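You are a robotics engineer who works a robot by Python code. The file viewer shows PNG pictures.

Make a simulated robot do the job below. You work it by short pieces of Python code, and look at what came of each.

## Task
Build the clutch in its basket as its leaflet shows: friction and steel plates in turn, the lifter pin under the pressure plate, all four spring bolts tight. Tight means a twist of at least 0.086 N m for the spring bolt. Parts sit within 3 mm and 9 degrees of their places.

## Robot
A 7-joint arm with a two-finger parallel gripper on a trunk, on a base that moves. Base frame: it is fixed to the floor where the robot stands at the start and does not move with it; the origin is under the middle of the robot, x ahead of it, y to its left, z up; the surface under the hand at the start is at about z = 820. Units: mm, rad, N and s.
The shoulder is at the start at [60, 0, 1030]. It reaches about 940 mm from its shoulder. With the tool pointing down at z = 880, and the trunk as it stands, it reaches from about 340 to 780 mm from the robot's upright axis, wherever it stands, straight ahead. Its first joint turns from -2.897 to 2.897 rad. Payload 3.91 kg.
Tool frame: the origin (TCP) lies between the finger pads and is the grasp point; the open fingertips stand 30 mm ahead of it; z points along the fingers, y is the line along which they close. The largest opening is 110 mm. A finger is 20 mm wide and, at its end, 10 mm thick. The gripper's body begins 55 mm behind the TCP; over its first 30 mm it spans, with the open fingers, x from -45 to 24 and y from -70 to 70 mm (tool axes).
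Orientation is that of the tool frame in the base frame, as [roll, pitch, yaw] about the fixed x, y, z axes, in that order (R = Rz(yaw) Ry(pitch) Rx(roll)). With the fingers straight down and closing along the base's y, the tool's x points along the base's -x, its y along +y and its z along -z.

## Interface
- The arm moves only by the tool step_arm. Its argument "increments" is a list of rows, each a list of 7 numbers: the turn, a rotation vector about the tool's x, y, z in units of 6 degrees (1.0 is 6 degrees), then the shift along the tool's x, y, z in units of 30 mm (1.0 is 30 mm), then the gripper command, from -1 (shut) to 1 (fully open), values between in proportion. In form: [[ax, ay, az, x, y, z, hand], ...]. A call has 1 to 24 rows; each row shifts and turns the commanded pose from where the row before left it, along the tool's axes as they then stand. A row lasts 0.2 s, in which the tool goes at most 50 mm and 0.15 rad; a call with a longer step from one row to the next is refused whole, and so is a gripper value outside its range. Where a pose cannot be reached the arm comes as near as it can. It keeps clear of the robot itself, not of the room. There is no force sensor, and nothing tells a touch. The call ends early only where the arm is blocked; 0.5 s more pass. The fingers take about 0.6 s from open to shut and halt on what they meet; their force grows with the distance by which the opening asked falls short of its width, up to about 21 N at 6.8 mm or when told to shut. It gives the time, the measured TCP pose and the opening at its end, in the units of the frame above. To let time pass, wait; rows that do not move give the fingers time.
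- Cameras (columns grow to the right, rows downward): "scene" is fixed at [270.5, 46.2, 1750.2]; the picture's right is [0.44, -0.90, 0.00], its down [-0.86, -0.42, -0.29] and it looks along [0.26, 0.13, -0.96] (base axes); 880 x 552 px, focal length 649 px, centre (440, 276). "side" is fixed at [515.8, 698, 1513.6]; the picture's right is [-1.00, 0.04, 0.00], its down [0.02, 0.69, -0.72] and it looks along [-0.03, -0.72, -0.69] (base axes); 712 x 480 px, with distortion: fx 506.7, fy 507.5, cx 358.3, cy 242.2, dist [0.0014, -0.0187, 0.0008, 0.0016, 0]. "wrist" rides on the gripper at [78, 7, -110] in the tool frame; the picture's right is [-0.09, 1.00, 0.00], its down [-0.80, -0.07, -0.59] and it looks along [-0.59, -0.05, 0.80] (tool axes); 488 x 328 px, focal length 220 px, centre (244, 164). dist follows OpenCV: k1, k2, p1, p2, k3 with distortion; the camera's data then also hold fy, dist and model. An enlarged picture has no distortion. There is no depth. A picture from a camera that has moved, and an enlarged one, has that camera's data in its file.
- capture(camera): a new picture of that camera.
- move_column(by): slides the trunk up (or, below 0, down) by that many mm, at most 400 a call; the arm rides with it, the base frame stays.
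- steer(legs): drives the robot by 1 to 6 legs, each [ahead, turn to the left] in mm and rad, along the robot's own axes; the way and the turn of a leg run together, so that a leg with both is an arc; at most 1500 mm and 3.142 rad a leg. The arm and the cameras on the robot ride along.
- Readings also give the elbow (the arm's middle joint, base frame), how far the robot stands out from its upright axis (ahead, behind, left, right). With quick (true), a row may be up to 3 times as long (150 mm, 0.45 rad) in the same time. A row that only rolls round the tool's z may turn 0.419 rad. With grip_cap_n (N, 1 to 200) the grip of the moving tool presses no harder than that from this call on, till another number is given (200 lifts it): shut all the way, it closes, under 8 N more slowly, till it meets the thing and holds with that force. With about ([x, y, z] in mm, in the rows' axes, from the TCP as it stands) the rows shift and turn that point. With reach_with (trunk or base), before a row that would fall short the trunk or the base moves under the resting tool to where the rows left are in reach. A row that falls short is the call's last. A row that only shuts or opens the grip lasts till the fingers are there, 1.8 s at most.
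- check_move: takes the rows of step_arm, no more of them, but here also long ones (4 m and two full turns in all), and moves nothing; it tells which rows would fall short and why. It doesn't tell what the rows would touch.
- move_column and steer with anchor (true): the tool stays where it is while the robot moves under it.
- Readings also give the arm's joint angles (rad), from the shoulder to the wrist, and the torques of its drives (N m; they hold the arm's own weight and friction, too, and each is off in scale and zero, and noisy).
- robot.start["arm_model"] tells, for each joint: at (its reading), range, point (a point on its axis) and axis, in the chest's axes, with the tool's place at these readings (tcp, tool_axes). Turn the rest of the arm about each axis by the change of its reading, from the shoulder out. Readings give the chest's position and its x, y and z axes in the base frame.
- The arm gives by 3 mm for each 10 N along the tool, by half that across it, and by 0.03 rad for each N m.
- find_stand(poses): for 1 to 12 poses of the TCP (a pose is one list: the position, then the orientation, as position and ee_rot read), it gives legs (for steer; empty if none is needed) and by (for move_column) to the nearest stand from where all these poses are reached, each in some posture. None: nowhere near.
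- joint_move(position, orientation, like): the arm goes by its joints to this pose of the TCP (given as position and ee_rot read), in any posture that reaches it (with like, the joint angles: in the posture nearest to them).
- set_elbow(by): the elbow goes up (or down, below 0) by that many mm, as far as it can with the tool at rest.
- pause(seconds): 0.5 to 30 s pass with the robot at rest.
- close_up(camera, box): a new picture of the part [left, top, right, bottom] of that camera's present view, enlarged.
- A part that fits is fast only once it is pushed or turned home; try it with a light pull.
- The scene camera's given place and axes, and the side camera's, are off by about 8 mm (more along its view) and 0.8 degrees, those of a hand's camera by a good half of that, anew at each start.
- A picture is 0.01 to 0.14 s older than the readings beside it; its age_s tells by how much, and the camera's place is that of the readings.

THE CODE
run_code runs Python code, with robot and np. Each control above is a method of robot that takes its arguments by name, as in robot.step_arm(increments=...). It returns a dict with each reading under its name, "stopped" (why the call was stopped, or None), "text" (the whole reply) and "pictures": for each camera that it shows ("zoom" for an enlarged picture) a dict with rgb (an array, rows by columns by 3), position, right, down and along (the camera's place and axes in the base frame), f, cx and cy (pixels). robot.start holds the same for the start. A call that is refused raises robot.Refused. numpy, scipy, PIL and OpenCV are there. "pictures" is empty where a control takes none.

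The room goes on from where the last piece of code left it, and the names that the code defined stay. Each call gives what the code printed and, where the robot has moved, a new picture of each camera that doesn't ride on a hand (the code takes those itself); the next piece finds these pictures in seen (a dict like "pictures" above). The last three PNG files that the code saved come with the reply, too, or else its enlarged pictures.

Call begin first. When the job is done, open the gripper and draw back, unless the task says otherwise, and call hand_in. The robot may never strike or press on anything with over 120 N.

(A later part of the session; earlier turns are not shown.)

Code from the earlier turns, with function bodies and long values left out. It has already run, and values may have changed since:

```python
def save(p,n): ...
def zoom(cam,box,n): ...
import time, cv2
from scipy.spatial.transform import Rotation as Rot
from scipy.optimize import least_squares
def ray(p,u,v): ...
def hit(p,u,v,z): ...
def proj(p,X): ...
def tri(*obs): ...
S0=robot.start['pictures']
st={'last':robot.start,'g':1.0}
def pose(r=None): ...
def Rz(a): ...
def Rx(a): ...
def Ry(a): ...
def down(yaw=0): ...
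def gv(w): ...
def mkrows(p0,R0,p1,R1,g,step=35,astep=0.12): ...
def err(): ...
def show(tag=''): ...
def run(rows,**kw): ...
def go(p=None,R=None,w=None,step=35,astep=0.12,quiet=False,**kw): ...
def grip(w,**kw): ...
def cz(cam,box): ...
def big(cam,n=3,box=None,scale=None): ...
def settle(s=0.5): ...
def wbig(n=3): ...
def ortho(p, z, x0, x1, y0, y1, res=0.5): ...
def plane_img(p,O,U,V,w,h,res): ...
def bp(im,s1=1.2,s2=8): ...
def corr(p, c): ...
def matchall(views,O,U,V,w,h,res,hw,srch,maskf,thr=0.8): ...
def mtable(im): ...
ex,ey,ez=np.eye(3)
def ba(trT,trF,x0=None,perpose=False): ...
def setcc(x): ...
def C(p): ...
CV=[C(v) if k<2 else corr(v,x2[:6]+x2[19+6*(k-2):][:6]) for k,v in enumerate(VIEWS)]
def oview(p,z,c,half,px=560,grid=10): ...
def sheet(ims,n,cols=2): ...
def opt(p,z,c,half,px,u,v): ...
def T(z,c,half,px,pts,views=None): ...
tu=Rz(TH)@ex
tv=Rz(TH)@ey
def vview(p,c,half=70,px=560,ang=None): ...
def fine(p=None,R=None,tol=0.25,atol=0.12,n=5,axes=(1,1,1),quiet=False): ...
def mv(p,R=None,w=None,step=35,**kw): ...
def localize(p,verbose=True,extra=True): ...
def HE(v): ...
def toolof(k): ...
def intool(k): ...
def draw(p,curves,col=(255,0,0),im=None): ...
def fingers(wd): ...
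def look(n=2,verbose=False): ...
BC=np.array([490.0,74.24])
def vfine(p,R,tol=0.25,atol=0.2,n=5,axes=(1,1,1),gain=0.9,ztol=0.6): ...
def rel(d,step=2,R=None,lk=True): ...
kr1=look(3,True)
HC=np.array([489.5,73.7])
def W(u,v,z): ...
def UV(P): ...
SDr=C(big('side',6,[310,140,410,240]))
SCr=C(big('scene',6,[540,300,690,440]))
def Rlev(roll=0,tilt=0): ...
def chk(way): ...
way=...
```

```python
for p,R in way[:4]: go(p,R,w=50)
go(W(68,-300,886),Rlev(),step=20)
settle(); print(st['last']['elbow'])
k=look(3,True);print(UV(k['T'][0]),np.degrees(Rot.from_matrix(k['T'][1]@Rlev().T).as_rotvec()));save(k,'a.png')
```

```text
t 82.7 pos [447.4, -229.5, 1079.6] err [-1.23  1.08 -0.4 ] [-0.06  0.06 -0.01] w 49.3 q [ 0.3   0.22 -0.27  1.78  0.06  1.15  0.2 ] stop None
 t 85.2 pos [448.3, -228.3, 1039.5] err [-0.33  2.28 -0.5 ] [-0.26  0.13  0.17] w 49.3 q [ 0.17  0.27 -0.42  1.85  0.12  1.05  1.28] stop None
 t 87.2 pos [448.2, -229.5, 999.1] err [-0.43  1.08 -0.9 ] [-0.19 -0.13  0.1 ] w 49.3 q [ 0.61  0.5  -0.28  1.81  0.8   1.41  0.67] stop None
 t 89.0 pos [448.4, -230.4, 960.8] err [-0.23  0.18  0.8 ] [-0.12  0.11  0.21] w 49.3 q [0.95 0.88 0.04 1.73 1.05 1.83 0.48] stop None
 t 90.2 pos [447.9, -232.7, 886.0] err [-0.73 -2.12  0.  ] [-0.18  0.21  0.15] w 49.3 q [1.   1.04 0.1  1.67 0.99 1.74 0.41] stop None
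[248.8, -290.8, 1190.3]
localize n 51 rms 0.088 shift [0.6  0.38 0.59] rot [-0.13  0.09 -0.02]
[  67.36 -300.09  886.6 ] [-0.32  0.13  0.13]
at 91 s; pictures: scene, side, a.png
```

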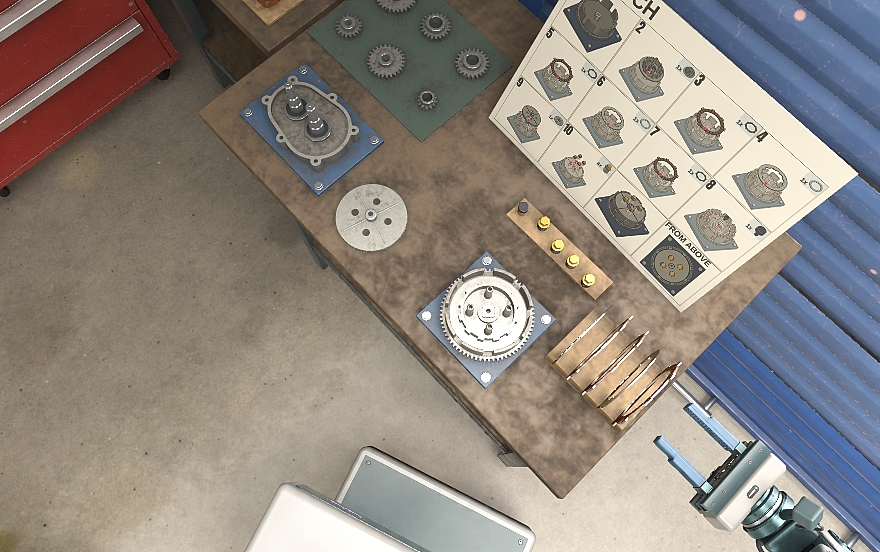

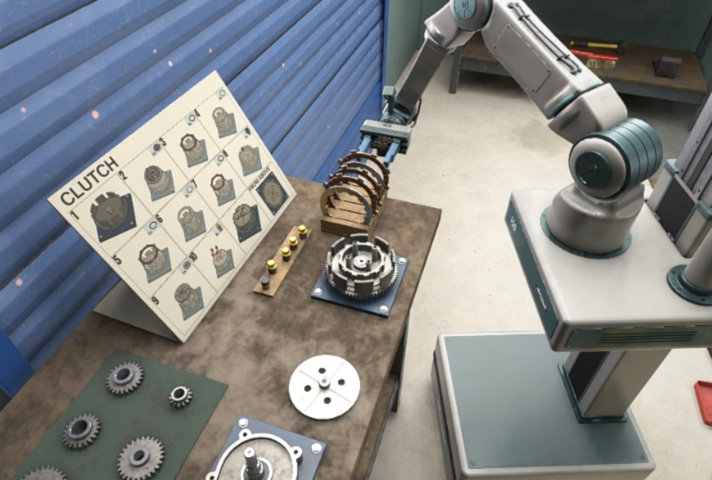

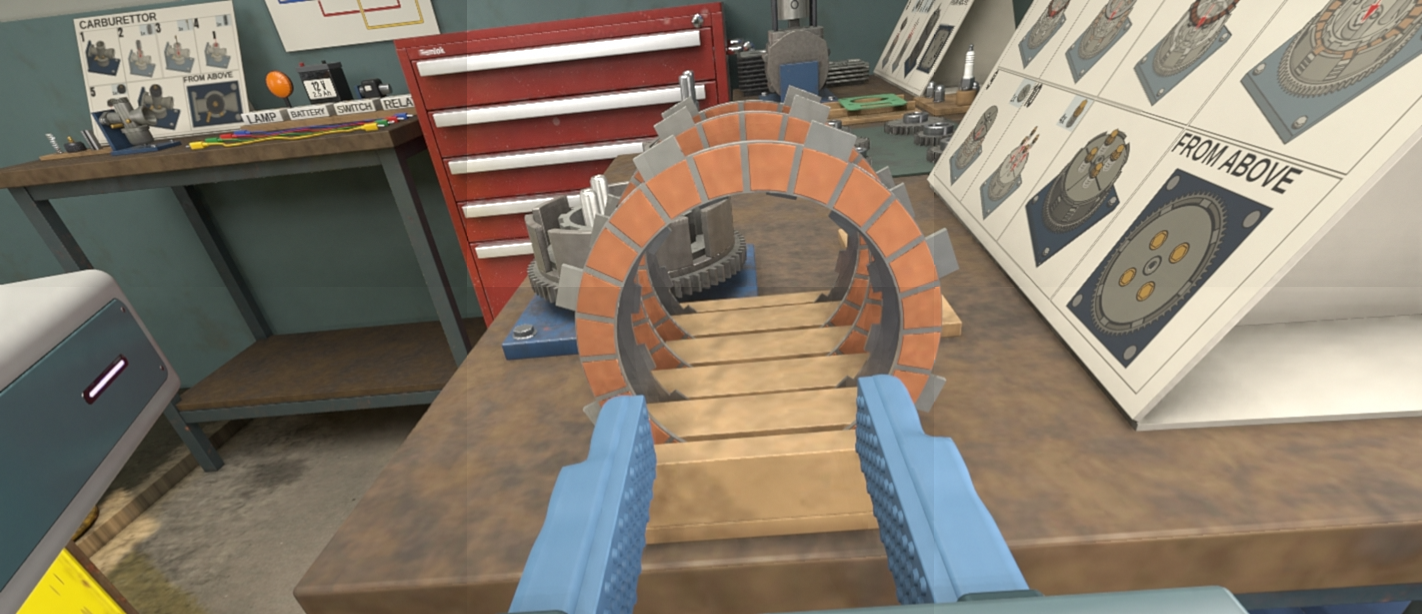

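```python
kF5=k
sheet([vview(k,W(68,-225.5,886.5),70,700),vview(SDr,W(68,-222.3,886.5),70,700)],'a.png')
sheet([vview(SDr,W(69,-111.3,883),60,720),vview(CV[8],W(69,-111.3,883),60,720)],'b.png')
```

```text
at 91 s; pictures: a.png, b.png
```

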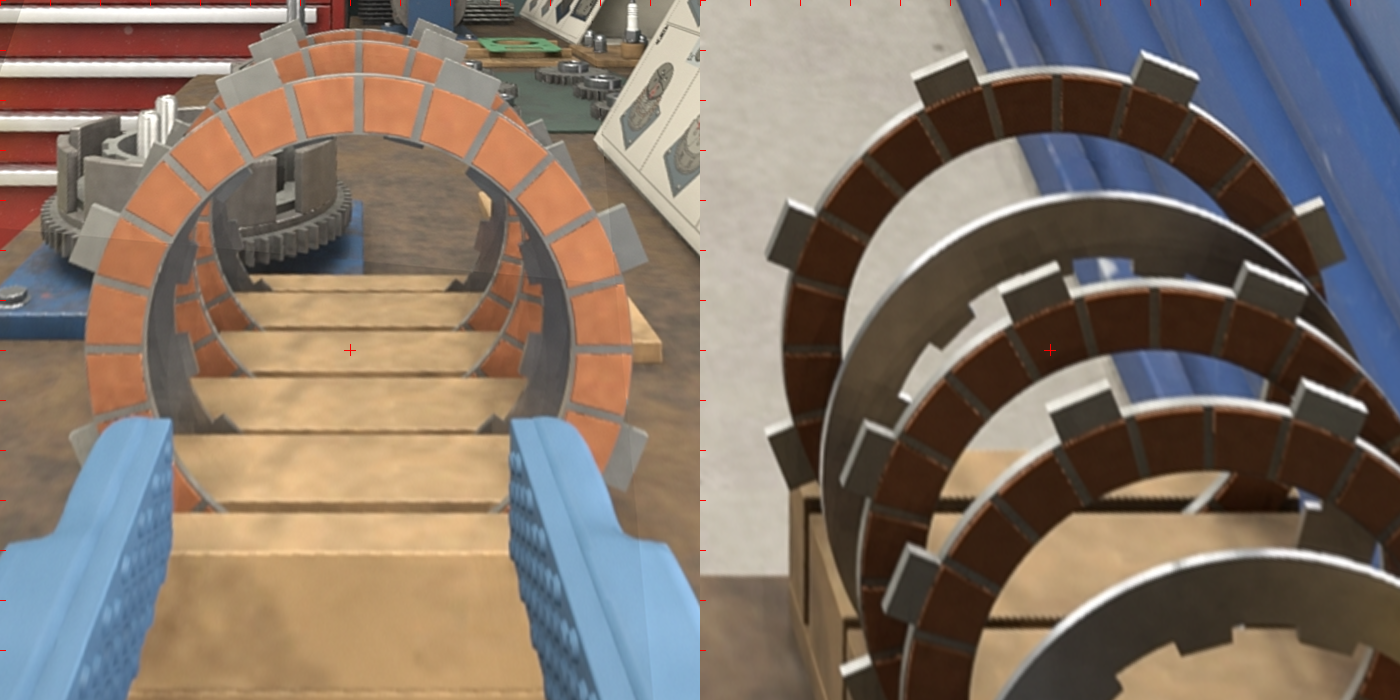

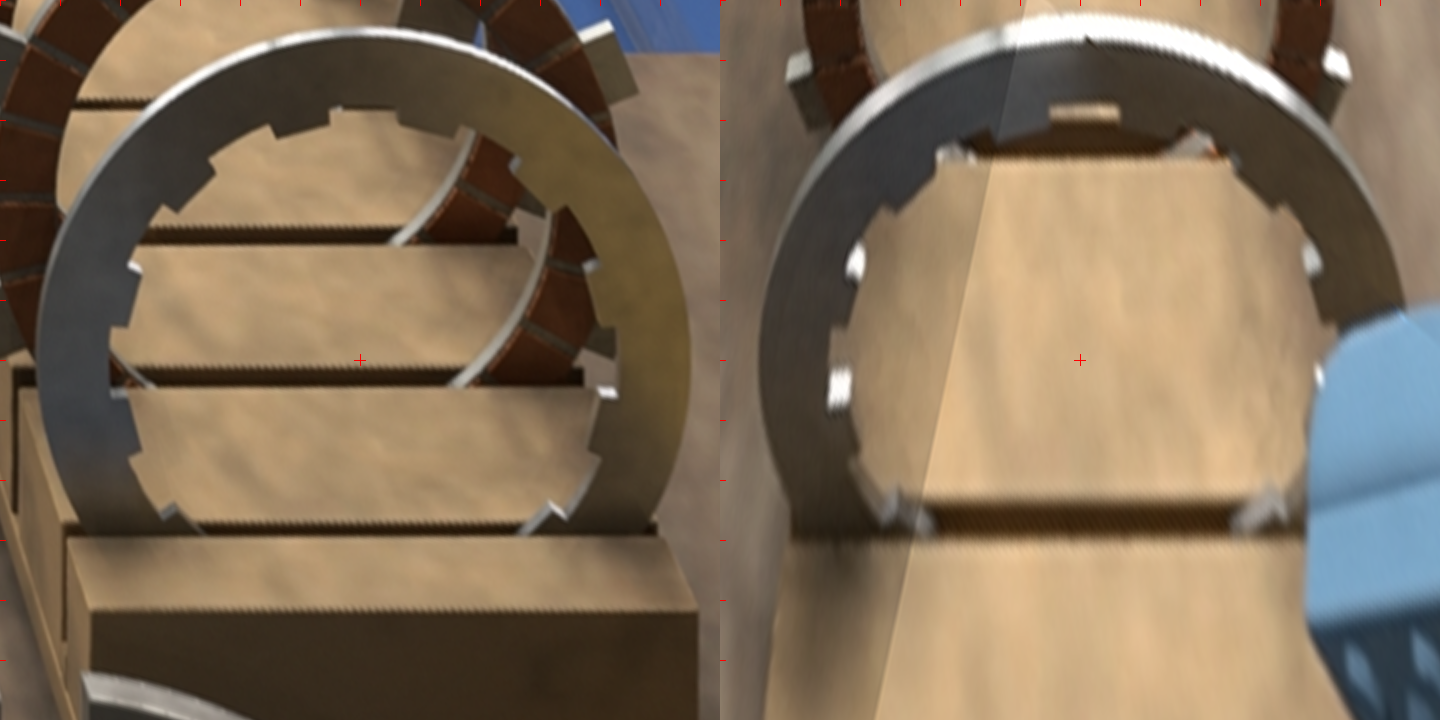

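```python
from scipy.ndimage import map_coordinates
def fr_model(ri=43.2,ro=53.9,g=1.0):
    P=[];N=[]
    for j in range(24):
        a0=np.radians(15*j+7.5)   # frame: a tab at 0 deg, grooves at 7.5+15j
        for t in(0.3,0.5,0.7):
            a=a0+np.radians(15)*t;e=np.array([np.cos(a),np.sin(a),0]);P+=[ro*e,ri*e];N+=[e,-e]
        e=np.array([np.cos(a0),np.sin(a0),0]);n=np.array([-e[1],e[0],0])
        for r in(46,48.5,51): P+=[r*e+g*n,r*e-g*n];N+=[-n,n]
    return np.array(P),np.array(N)
def st_model(rt=39.4,rr=42.4,ro=54.2,g=5.5):
    P=[];N=[]   # frame: a notch at 0 deg
    for a in np.radians(np.arange(0,360,4)):
        e=np.array([np.cos(a),np.sin(a),0]);P.append(ro*e);N.append(e)
    for j in range(12):
        a0=np.radians(30*j)
        for d,r in[(-4,rr),(0,rr),(4,rr),(11,rt),(15,rt),(19,rt)]:
            a=a0+np.radians(d);e=np.array([np.cos(a),np.sin(a),0]);P.append(r*e);N.append(-e)
        e=np.array([np.cos(a0),np.sin(a0),0]);n=np.array([-e[1],e[0],0])
        for r in(40.2,40.7,41.2): P+=[r*e+g*n,r*e-g*n];N+=[-n,n]
    return np.array(P),np.array(N)
def chan(p,kind):
    key='_'+kind
    if key not in p:
        f=cv2.GaussianBlur(np.asarray(p['rgb'],np.float32),(0,0),0.8)
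        if kind=='F': p[key]=[np.clip((f[...,0]-f[...,1])/(f[...,0]+25),0.05,0.28)*3]
        else: p[key]=[np.log(f[...,i]+15) for i in range(3)]
    return p[key]
def fit(views,kind,c,R,model,th,geo=None,srch=(2.0,1.2,0.8,0.6),prior=(5,5,5,5,5,10),name='a.png',mask=None,thr=0.04,verbose=True):
    # c: centre of mid plane, R: part axes (z normal); returns refined c,R
    c=np.array(c,float);x=np.r_[np.zeros(6),[] if geo is None else geo];g0=x[6:].copy()
    def pts(x,v):
        gg=list(x[6:]);t=th
        if geo is not None: t=gg.pop()
        P,N=model(*gg);Rr=R@Rot.from_rotvec(np.radians(x[3:6])).as_matrix();cc=c+R@x[:3]
        s=np.sign((v['position']-cc)@Rr[:,2])
        return cc+(P+[0,0,s*t/2])@Rr.T,N@Rr.T,np.cross(Rr[:,2],N@Rr.T),cc,Rr
    for sr in srch:
        obs=[]
        for v in views:
            P,N,Tg,_,_=pts(x,v);ts=np.linspace(-sr,sr,41)
            uv=proj(v,P[:,None]+ts[None,:,None]*N[:,None])-0.5;H_,W_=v['rgb'].shape[:2]
            ok=(uv[...,0].min(1)>2)&(uv[...,0].max(1)<W_-3)&(uv[...,1].min(1)>2)&(uv[...,1].max(1)<H_-3)
            vd=v['position']-P;vd/=np.linalg.norm(vd,axis=1)[:,None]
            if kind!='F': ok&=(np.sum(vd*N,1)<0.04)
            if mask is not None: ok&=mask(v,P)
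            pr=[np.gradient(map_coordinates(ch,[uv[...,1],uv[...,0]],order=1),ts,axis=1) for ch in chan(v,kind)]
            G=-pr[0] if kind=='F' else np.sqrt(sum(q**2 for q in pr)/3)
            from scipy.ndimage import gaussian_filter1d
            G=gaussian_filter1d(G,0.12/(ts[1]-ts[0]),axis=1)
            j=G.argmax(1);ok&=(j>0)&(j<40)&(G.max(1)>thr)
            E=proj(v,P+ts[j][:,None]*N);t2=proj(v,P+Tg)-proj(v,P);n2=np.stack([-t2[:,1],t2[:,0]],1);n2/=np.linalg.norm(n2,axis=1)[:,None]
            sc=((P-v['position'])@v['along'])/v['f']
            obs.append((ok,E,n2*sc[:,None]))
        def res(x):
            return np.concatenate([np.sum((proj(v,pts(x,v)[0])-E)*n2,1)[ok]/0.15 for v,(ok,E,n2) in zip(views,obs)]+[x[:6]/np.array(prior),(x[6:]-g0)/1.0])
        s=least_squares(res,x,loss='cauchy');x=s.x
    _,_,_,cc,Rr=pts(x,views[0])
    r=s.fun[:-len(x)]*0.15
    if verbose: print('fit n',[int(o[0].sum()) for o in obs],'inl',int((abs(r)<0.25).sum()),'med',round(float(np.median(abs(r))),3),'d',x)
    if name:
        ims=[]
        for v,(ok,E,n2) in zip(views,obs):
            P=pts(x,v)[0];s_=np.sign((v['position']-cc)@Rr[:,2]);tt=th if geo is None else x[-1]
            up=Rr[:,2]*s_;U_=ex-up*(up@ex);U_/=np.linalg.norm(U_);V_=-np.cross(up,U_);px=600;rs=130/px
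            O=cc+up*tt/2-65*U_-65*V_;im=plane_img(v,O,U_,V_,px,px,rs).copy()
            for q,o in zip(P,ok):
                cv2.circle(im,(int(((q-O)@U_/rs-.5)*16),int(((q-O)@V_/rs-.5)*16)),14,(0,255,0) if o else (0,120,255),-1,cv2.LINE_AA,4)
            ims.append(im)
        sheet(ims,name,len(ims))
    return cc,Rr
RR=np.stack([ez,tu,tv],1)
def rackrep(c,R):
    M=RR.T@R;print('centre uvz',UV(c),'normal',M[:,2],'spin',np.degrees(np.arctan2(M[1,0],M[0,0])))
c5,R5=fit([kF5,SDr],'F',W(69.6,-224,887),RR@Rz(22.5),fr_model,3.4,geo=[43.2,53.9,1.0,3.4]);rackrep(c5,R5)
c1,R1=fit([SDr,CV[8],CV[3]],'S',W(69.8,-112.3,883),RR,st_model,2,geo=[39.4,42.4,54.2,5.5,2.0],name='b.png',mask=lambda v,P:P[:,2]>858);rackrep(c1,R1)
```

```text
fit n [182, 150] inl 310 med 0.061 d [-0.63  0.41  0.05 -0.21 -0.07 -0.03 43.55 54.79  0.83  1.57]
centre uvz [  69.74 -223.95  886.26] normal [-0.  0.  1.] spin 22.466078290612636
fit n [79, 55, 0] inl 129 med 0.07 d [-0.42 -0.01 -0.03 -0.03  0.22  0.05 39.73 42.63 54.33  5.94  2.  ]
centre uvz [  69.79 -112.33  882.58] normal [0. 0. 1.] spin 0.054430952445881566
at 91 s; pictures: a.png, b.png
```

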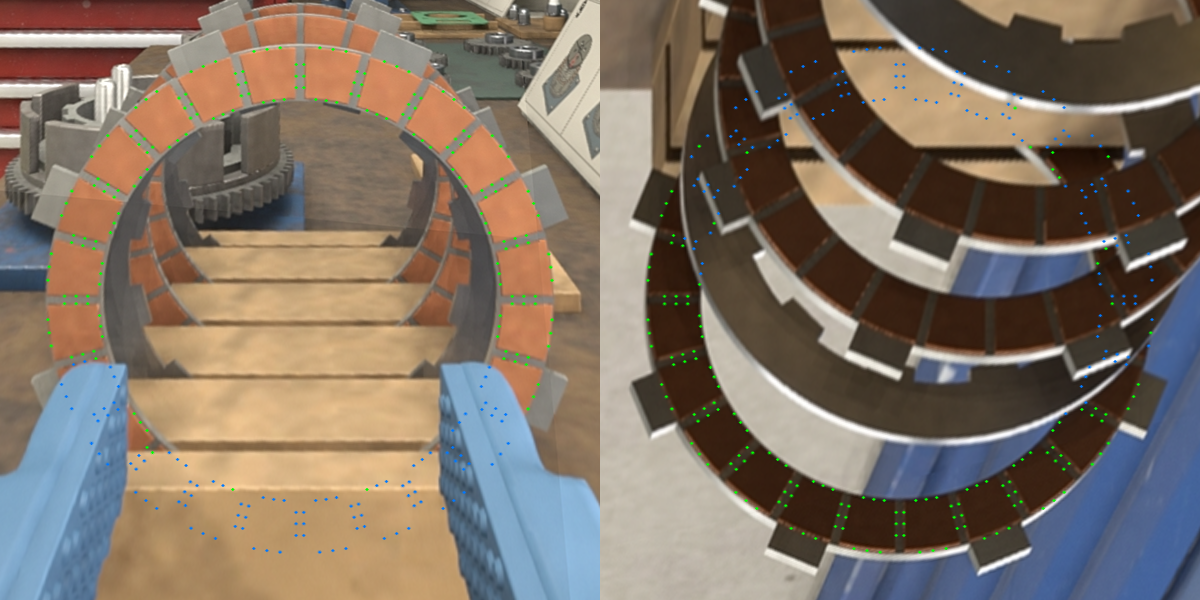

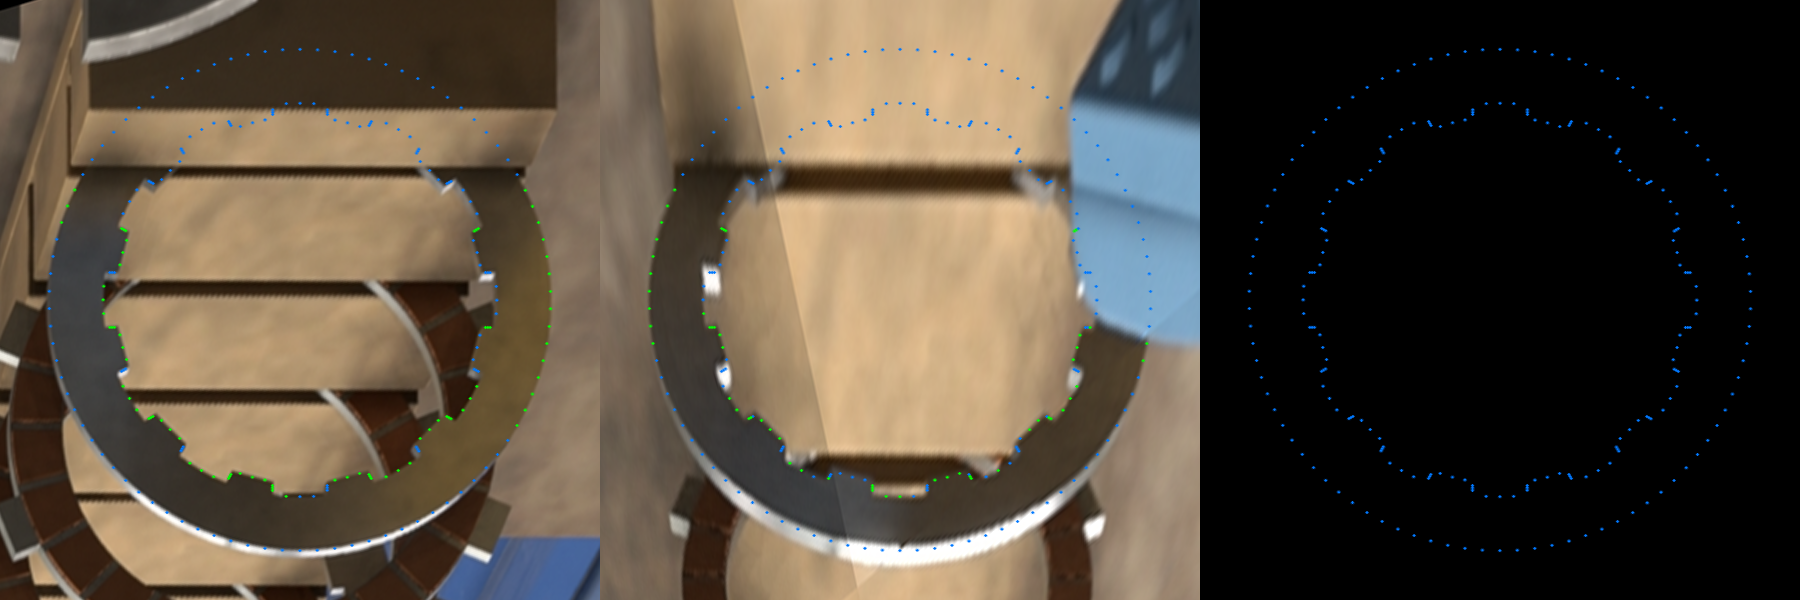

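```python
def frm(ri=43.2,ro=53.9,g=1.0): return fr_model(ri,ro,g)
FRG=lambda: fr_model(43.3,54.45,0.83)
STG=lambda: st_model(39.7,42.6,54.3,5.9)
c5,R5=fit([kF5,SDr],'F',c5,R5,FRG,3.0,name=None);rackrep(c5,R5)
c5w,_=fit([kF5],'F',c5,R5,FRG,3.0,name=None);rackrep(c5w,_)
Rg=Rlev(11)
go(W(69.7,-275,886.3),Rg,step=15,quiet=True)
k=vfine(W(69.7,-262,886.3),Rg,tol=0.4,n=3,ztol=0.4) if go(W(69.7,-262,886.3),Rg,step=6,quiet=True) is None else None
print(UV(k['T'][0]))
z=C(dict(cz('scene',[590,350,737,442]),cam='scene'));save(z,'a.png')
```

```text
fit n [184, 139] inl 284 med 0.082 d [ 0.42 -0.2  -0.23  0.08  0.16 -0.  ]
centre uvz [  69.72 -224.18  886.72] normal [0. 0. 1.] spin 22.46151915403199
fit n [183] inl 182 med 0.034 d [ 0.09  0.02 -0.22 -0.01 -0.1   0.01]
centre uvz [  69.77 -224.4   886.8 ] normal [-0.  0.  1.] spin 22.468542242522837
 v 0 true [ 463.01 -194.1   886.3 ] res [-0.52  1.48 -0.  ] [-0.24 -0.06  0.2 ] read-true [ 0.69 -0.6  -0.7 ] cmd-true [ 0.52 -1.48  0.  ]
 v 1 true [ 463.97 -194.66  885.26] res [ 0.43  0.92 -1.04] [ 0.3   0.14 -0.24] read-true [-1.27 -0.34 -0.56] cmd-true [ 0.03 -2.25  1.04]
 v 2 true [ 463.22 -196.63  887.01] res [-0.31 -1.05  0.71] [-0.21 -0.12  0.19] read-true [-0.02 -0.97  0.09] cmd-true [ 0.39 -1.11  0.23]
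 v 3 true [ 464.55 -195.85  886.82] res [ 1.02 -0.27  0.52] [-0.19 -0.06  0.22] read-true [-0.75 -0.75 -0.22] cmd-true [-0.66 -0.94 -0.22]
[  70.75 -261.89  886.82]
at 96 s; pictures: scene, side, a.png
```

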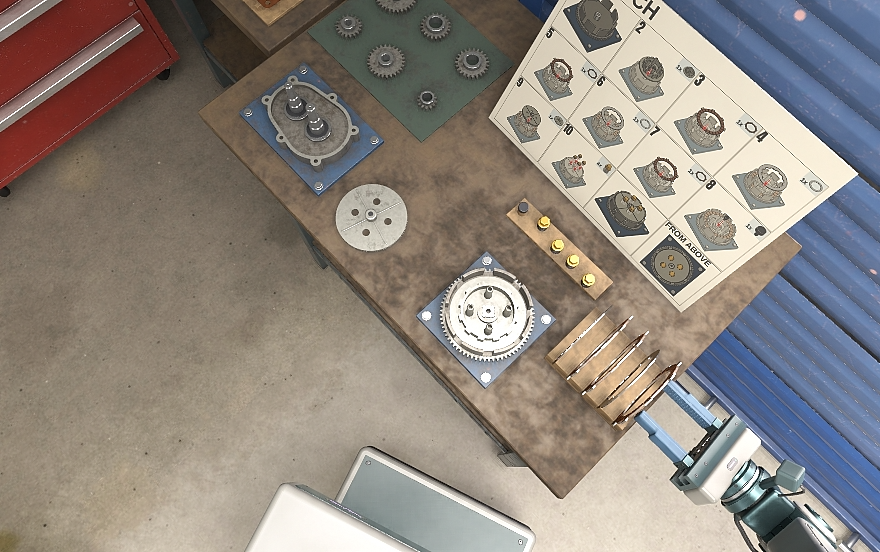

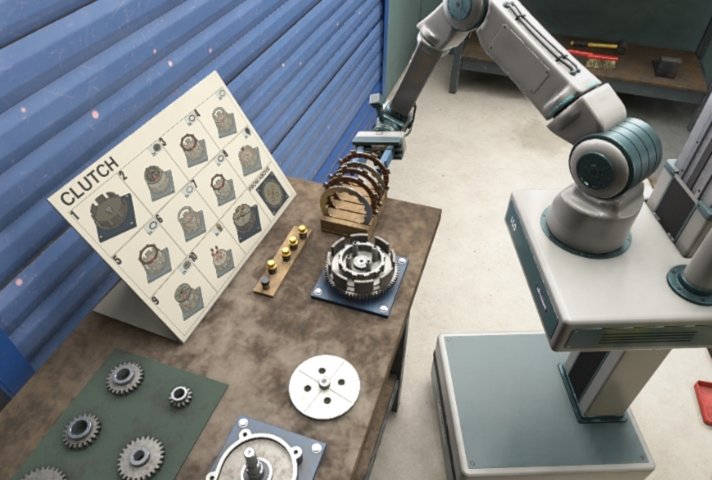

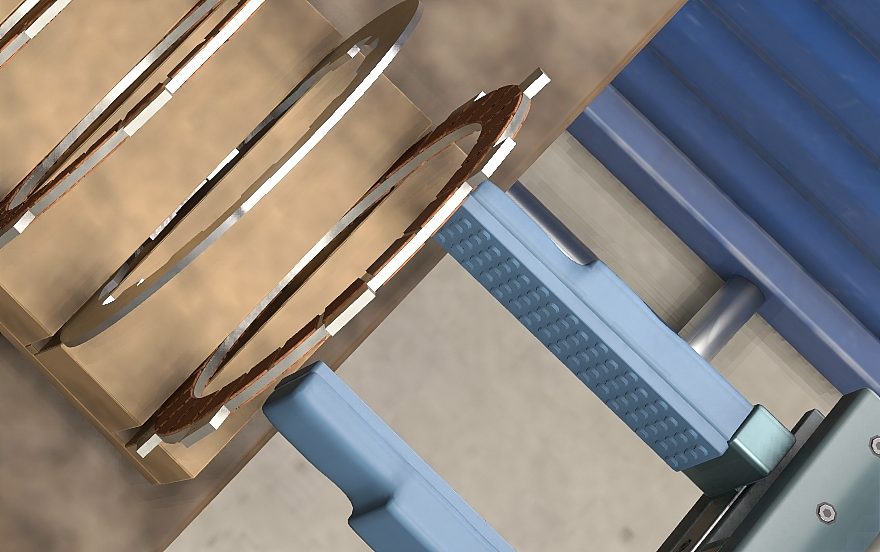

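```python
def vfine(p,R,tol=0.25,atol=0.35,n=5,gain=0.55,ztol=0.6,fr=np.eye(3),verbose=True):
    p=np.array(p,float)
    for i in range(n+1):
        settle()
        k=look();P,Rm=k['T'];e=(p-P);a=Rot.from_matrix(R@Rm.T).as_rotvec();ee=fr@e
        if verbose: print(' v',i,'res',-ee,np.degrees(-a),'cmd-true',fr@(st['p']-P))
        if (np.all(np.abs(ee[:2])<tol) and abs(ee[2])<ztol and np.degrees(np.abs(a).max())<atol) or i==n or np.linalg.norm(e)>6: break
        a=np.where(np.abs(a)>np.radians(atol*0.8),a,0)
        g=np.where(np.abs(e)>1.5,0.8,gain)
        go(st['p']+e*g,Rot.from_rotvec(a*0.6).as_matrix()@st['R'],quiet=True)
    return k
FUV=np.stack([tu,tv,ez])
go(st['p']+11.6*tv-0.6*tu,step=3,quiet=True)
k=vfine(W(69.7,-250.2,886.7),Rg,tol=np.array([0.7,0.45]),ztol=0.4,fr=FUV)
grip(59);grip(68);settle();show()
k=look(3);print(UV(k['T'][0]))
def inhand(k,kind,c,R,**kw):
    cc,Rr=fit([k]+kw.pop('more',[]),kind,c,R,FRG if kind=='F' else STG,3.0 if kind=='F' else 2.0,**kw)
    P,Rt=k['T'];ct=Rt.T@(cc-P);M=Rt.T@Rr
    print('in tool: centre',ct,'normal(deg)',np.degrees(M[:2,2]*np.sign(M[2,2])),'spin',np.degrees(np.arctan2(M[1,0],M[0,0])))
    return ct,M
ct,M=inhand(k,'F',c5,R5,name='b.png')
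z=C(dict(cz('scene',[590,350,737,442]),cam='scene'));save(z,'a.png')
```

```text
v 0 res [ 0.57 -0.96  0.45] [-0.18 -0.09  0.27] cmd-true [-0.41 -0.25 -0.55]
 v 1 res [ 0.11 -0.33  0.26] [-0.15 -0.08  0.31] cmd-true [-0.26 -0.35 -0.61]
grip t 99.4 pos [468.1, -184.6, 887.8] err [0.82 0.51 1.45] [-0.11 -0.05  0.16] w 58.3 q [0.92 1.01 0.1  1.76 1.06 1.68 0.56] stop None
grip t 100.0 pos [468.1, -184.6, 887.8] err [0.82 0.51 1.45] [-0.11 -0.05  0.28] w 64.7 q [0.92 1.02 0.1  1.76 1.06 1.68 0.56] stop None
 t 100.5 pos [468.1, -184.6, 887.8] err [0.82 0.51 1.45] [-0.11 -0.05  0.16] w 64.7 q [0.92 1.02 0.1  1.76 1.06 1.68 0.56] stop None
[  69.7  -250.21  886.4 ]
fit n [157] inl 156 med 0.033 d [-0.35  0.06  0.2   0.14  0.22  0.02]
in tool: centre [-0.05 -0.03 26.23] normal(deg) [0.26 0.11] spin 11.527498074826498
at 101 s; pictures: scene, side, b.png, a.png
```

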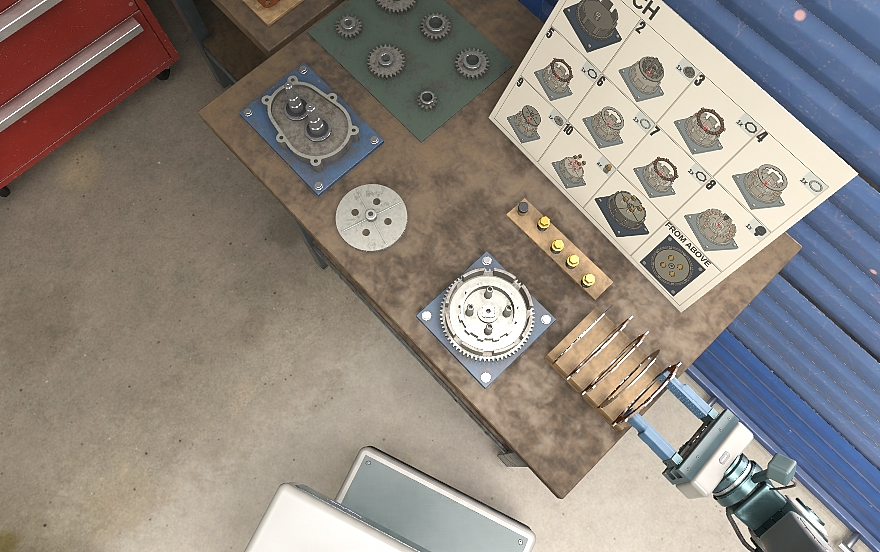

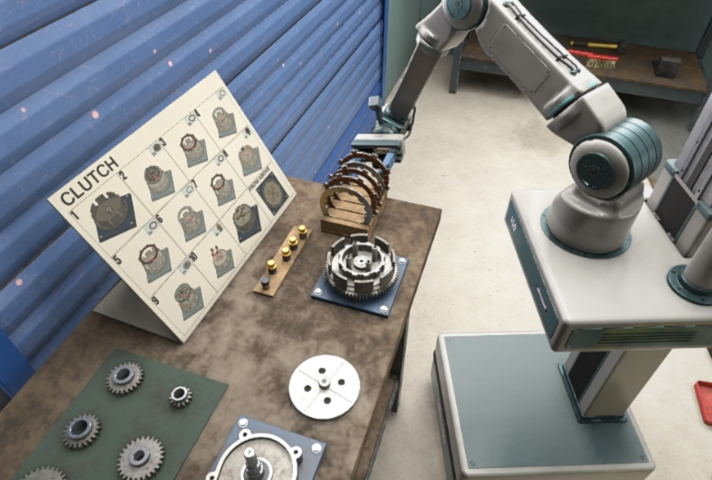

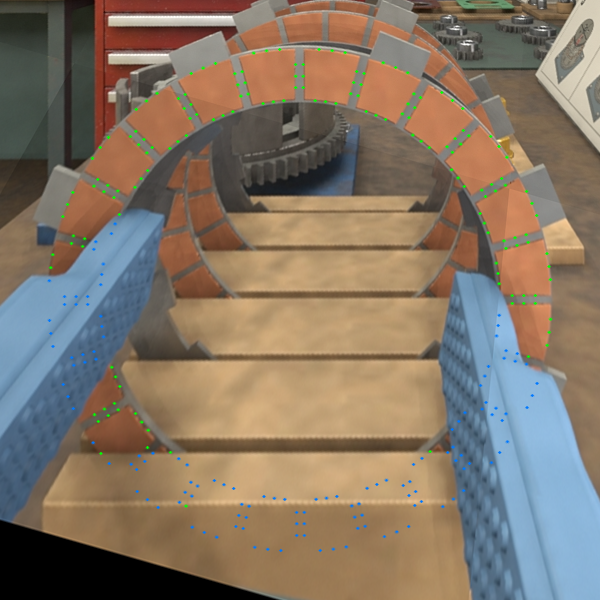

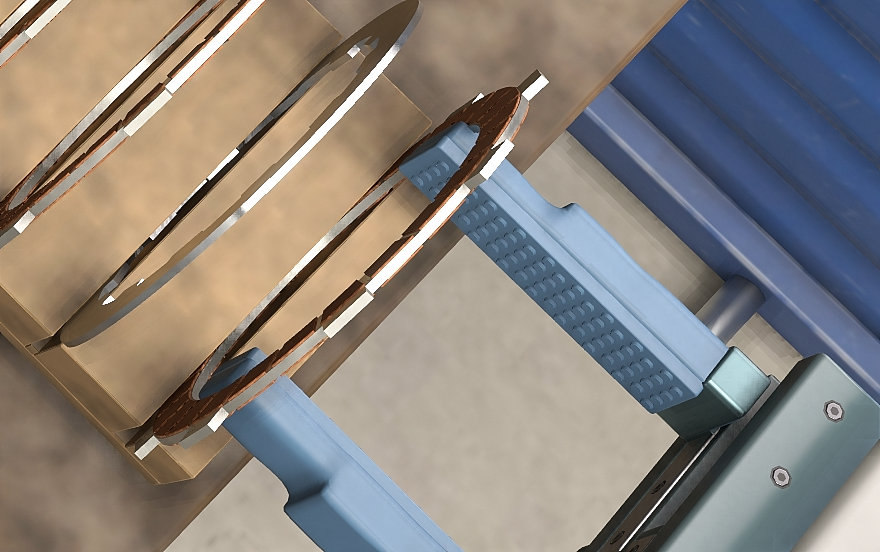

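```python
grip(72)
k=rel([0,0,10],2)
def held(k,ct,M): P,Rt=k['T']; return P+Rt@ct,Rt@M
k=look(3);ct,M=inhand(k,'F',*held(k,ct,M),name='b.png')
```

```text
grip t 105.7 pos [467.7, -184.1, 885.6] err [ 0.42  1.01 -0.75] [-0.11 -0.05  0.11] w 65.9 q [0.92 1.01 0.1  1.76 1.06 1.68 0.56] stop None
true [ 467.29 -184.53  896.54] cmd-true [-0.01 -0.58 -0.19] ang [-0.13 -0.01  0.23] tq [-0.16, -21.62, 2.84, -3.77, 0.51, 1.13, -0.07] w 65.9
fit n [187] inl 185 med 0.035 d [ 0.    0.01  0.07  0.09 -0.14  0.19]
in tool: centre [-0.05 -0.02 26.3 ] normal(deg) [ 0.15 -0.  ] spin 11.712813221195235
at 111 s; pictures: scene, side, b.png
```

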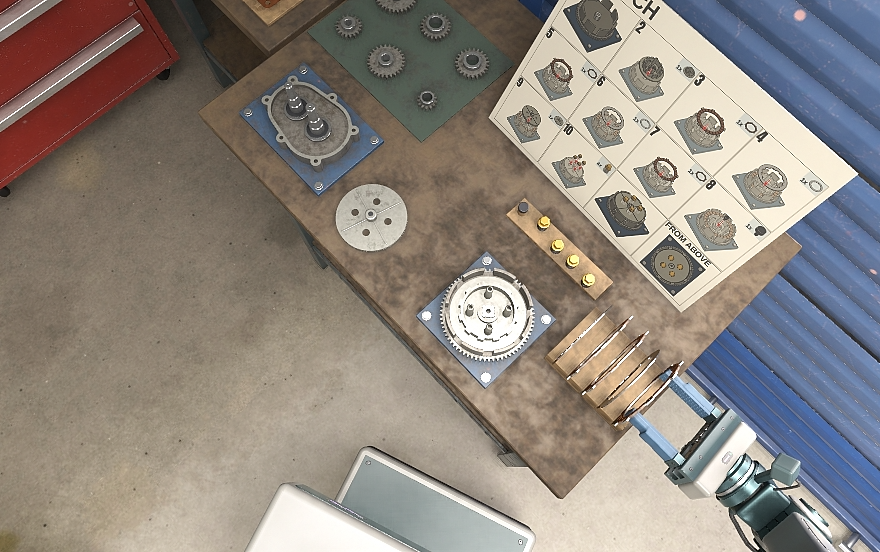

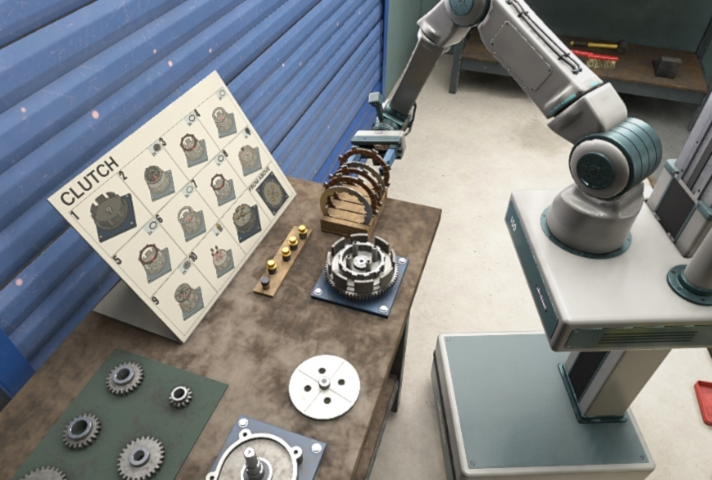

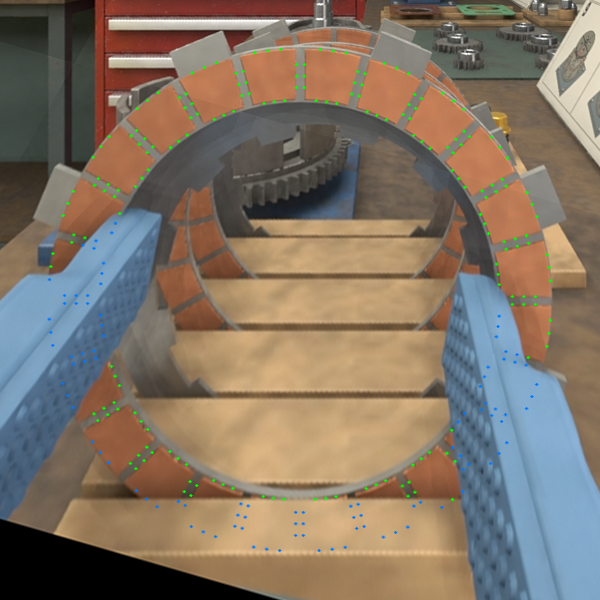

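```python
go(st['p']+[0,0,30],step=5,quiet=True)
go(st['p']+[0,0,100],step=20,quiet=True)
go(W(20,-120,1030),Rlev(11,45),step=20,astep=0.08)
k=look(3);ct,M=inhand(k,'F',*held(k,ct,M),name=None)
go(W(0,0,980),Rlev(11,90),step=20,astep=0.08)
go([*BC,950],down(-9.2),step=20,astep=0.1)
settle();k=look(3);ct,M=inhand(k,'F',*held(k,ct,M),name='b.png');save(k,'a.png')
```

```text
t 118.5 pos [467.0, -44.7, 1029.1] err [ 0.29  0.46 -0.9 ] [ 0.14  0.11 -0.11] w 65.9 q [0.56 0.22 0.1  2.12 0.88 1.1  1.12] stop None
fit n [227] inl 225 med 0.086 d [-0.17  0.01 -0.05 -0.16 -0.67  0.09]
in tool: centre [-0.22 -0.05 26.26] normal(deg) [-0.54  0.02] spin 11.803371635363918
 t 123.9 pos [488.3, 74.7, 979.7] err [-1.7   0.46 -0.3 ] [-0.37  0.05  0.23] w 65.9 q [-0.09  0.29  0.1   1.98 -0.05  0.87  2.33] stop None
 t 128.5 pos [488.6, 73.3, 949.8] err [-1.4  -0.94 -0.2 ] [-0.05  0.24 -0.06] w 65.9 q [ 0.23  0.37  0.48  2.02 -0.23  0.81  0.55] stop None
fit n [228] inl 196 med 0.094 d [-0.14  0.04  0.23 -0.01 -0.12  0.04]
in tool: centre [-0.37 -0.04 26.49] normal(deg) [-0.65  0.01] spin 11.842267221060169
at 130 s; pictures: scene, side, b.png, a.png
```

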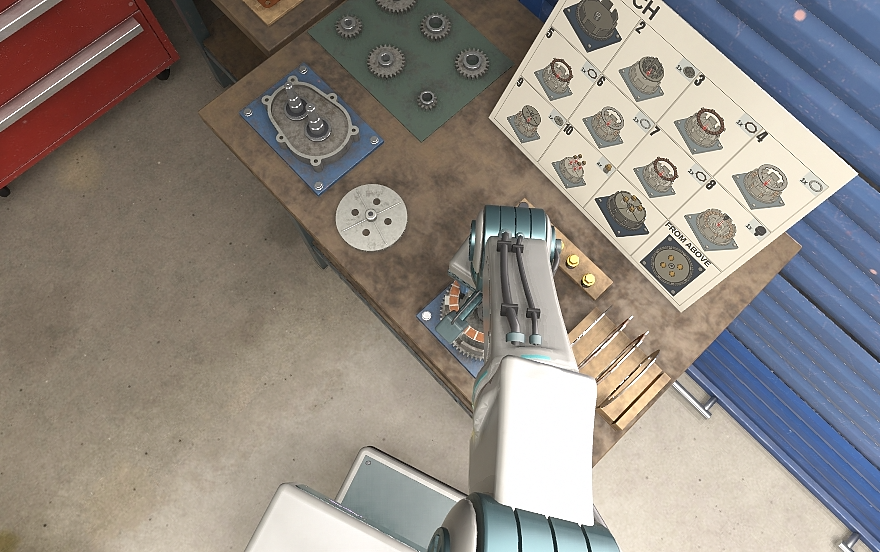

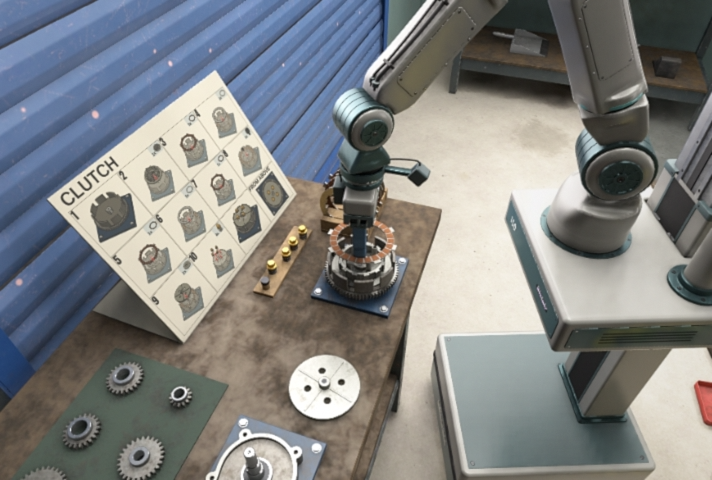

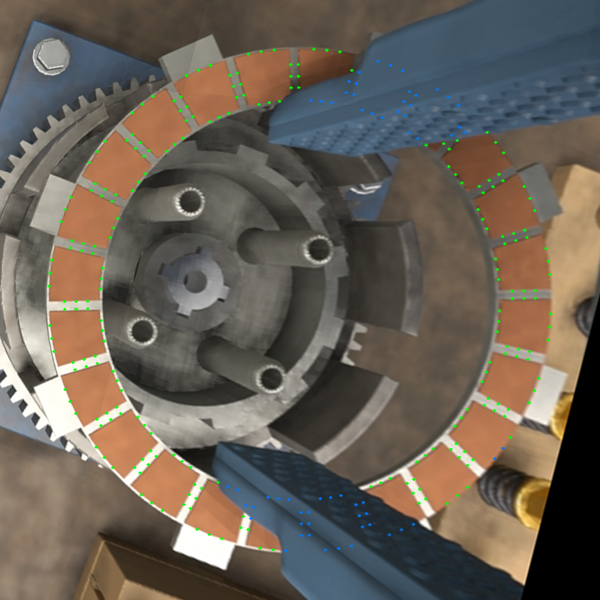

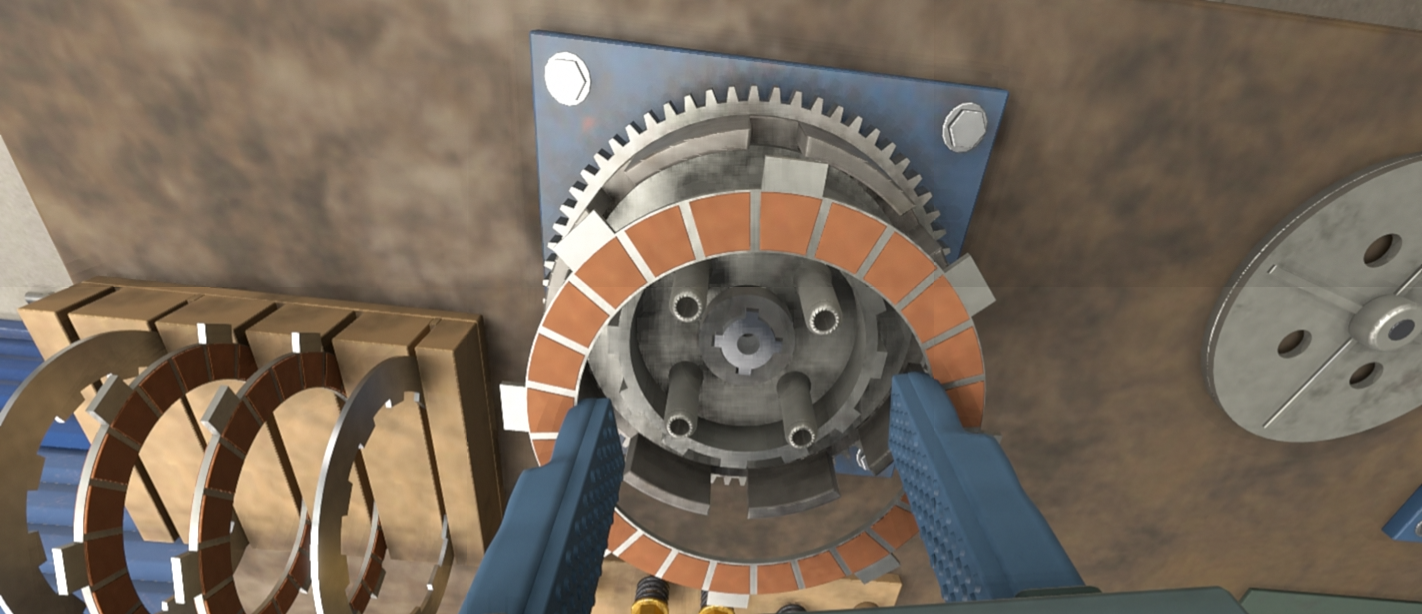

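```python
def target_tool(ct,M,cxy,ang,period,z):
    # level tool pose that puts the part's centre at cxy and its 0 mark at ang (mod period)
    Rc=st['R'];d=Rc@M[:,0];cur=np.degrees(np.arctan2(d[1],d[0]));yaw=np.degrees(np.arctan2(-Rc[1,0],-Rc[0,0]))
    R=down(yaw+((ang-cur+period/2)%period-period/2));o=R@ct
    return np.array([cxy[0]-o[0],cxy[1]-o[1],z]),R
def ringrep(c,R,ang,period,ref):
    a=np.degrees(np.arctan2(R[1,0],R[0,0]));n=R[:,2]*np.sign(R[2,2])
    print('ring centre',c,'off',c[:2]-ref,'turn off',round((a-ang+period/2)%period-period/2,2),'tilt',np.degrees(n[:2]))
MID=(BC+HC)/2
ct=np.array([-0.15,-0.04,26.4])
pT,RT=target_tool(ct,M,MID,-20.55,45,914)
go(pT+[0.7,0.5,0],RT,step=10,quiet=True)
k=vfine(pT,RT,tol=0.35,atol=0.25)
k=look(3);sd=C(big('side',6,[310,215,415,290]))
ct,M=inhand(k,'F',*held(k,ct,M),name='b.png',more=[sd]);ringrep(*held(k,ct,M),-20.55,45,MID)
```

```text
v 0 res [-1.22  1.95 -0.69] [-0.13  0.07 -0.06] cmd-true [ 1.92 -1.45  0.69]
 v 1 res [-0.23  0.27  0.07] [-0.14  0.1  -0.05] cmd-true [ 1.6  -1.33  0.31]
fit n [219, 215] inl 348 med 0.095 d [-0.26  0.11  0.08  0.3   0.13 -0.01]
in tool: centre [-0.43  0.01 26.48] normal(deg) [-0.46 -0.26] spin 11.831256597930897
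ring centre [489.83  74.17 887.4 ] off [0.08 0.2 ] turn off -0.04 tilt [-0.3   0.43]
at 142 s; pictures: scene, side, b.png
```

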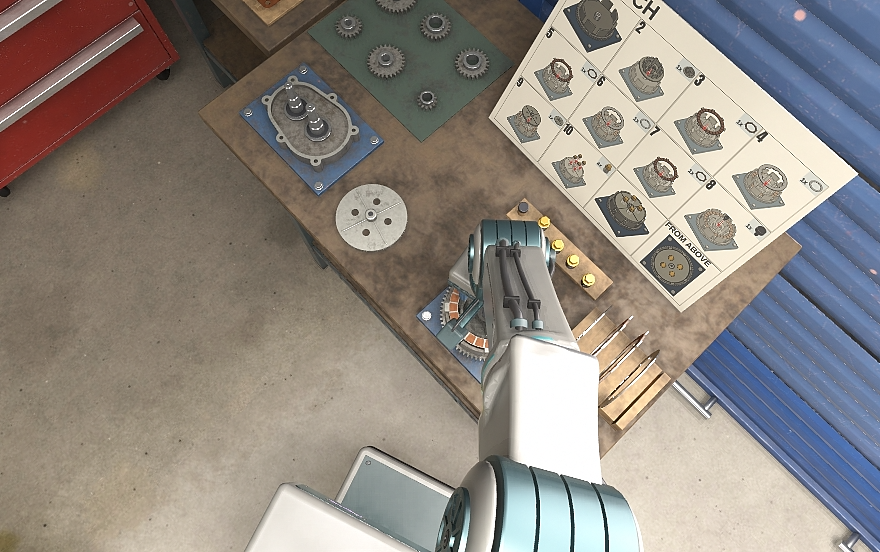

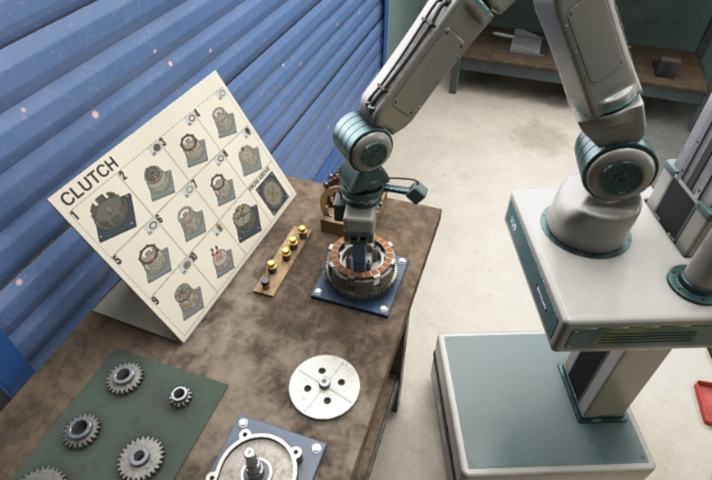

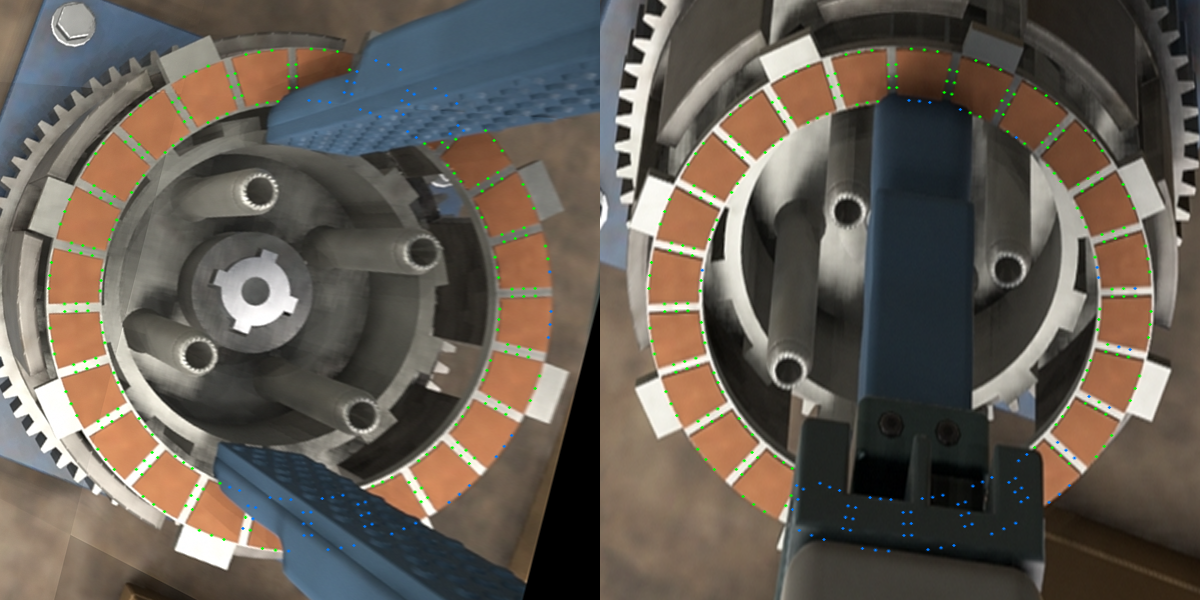

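```python
def measure(kind,ang,period,ref,name='b.png'):
    global ct,M,k,sd
    k=look(3);sd=C(big('side',6,[310,215,415,290]))
    ct,M=inhand(k,kind,*held(k,ct,M),name=name,more=[sd]);ringrep(*held(k,ct,M),ang,period,ref);print('tool',k['T'][0])
rel([0,0,-4],1);rel([0,0,-1.8],0.6)
measure('F',-20.55,45,MID)
```

```text
true [490.    73.69 909.85] cmd-true [ 0.98 -0.72  0.53] ang [-0.1   0.04 -0.07] tq [-0.18, -15.87, 2.56, -6.16, 0.04, 0.02, -0.07] w 65.9
true [490.24  73.72 908.32] cmd-true [ 0.75 -0.75  0.26] ang [-0.07  0.1  -0.06] tq [-0.29, -15.84, 2.77, -5.95, 0.05, 0.04, -0.07] w 65.9
fit n [222, 217] inl 357 med 0.087 d [-0.04  0.04  0.11  0.02 -0.07  0.  ]
in tool: centre [-0.48  0.04 26.59] normal(deg) [-0.53 -0.29] spin 11.834383649807572
ring centre [490.72  73.68 881.71] off [ 0.97 -0.29] turn off -0.05 tilt [-0.34  0.42]
tool [490.31  73.74 908.3 ]
at 153 s; pictures: scene, side, b.png
```

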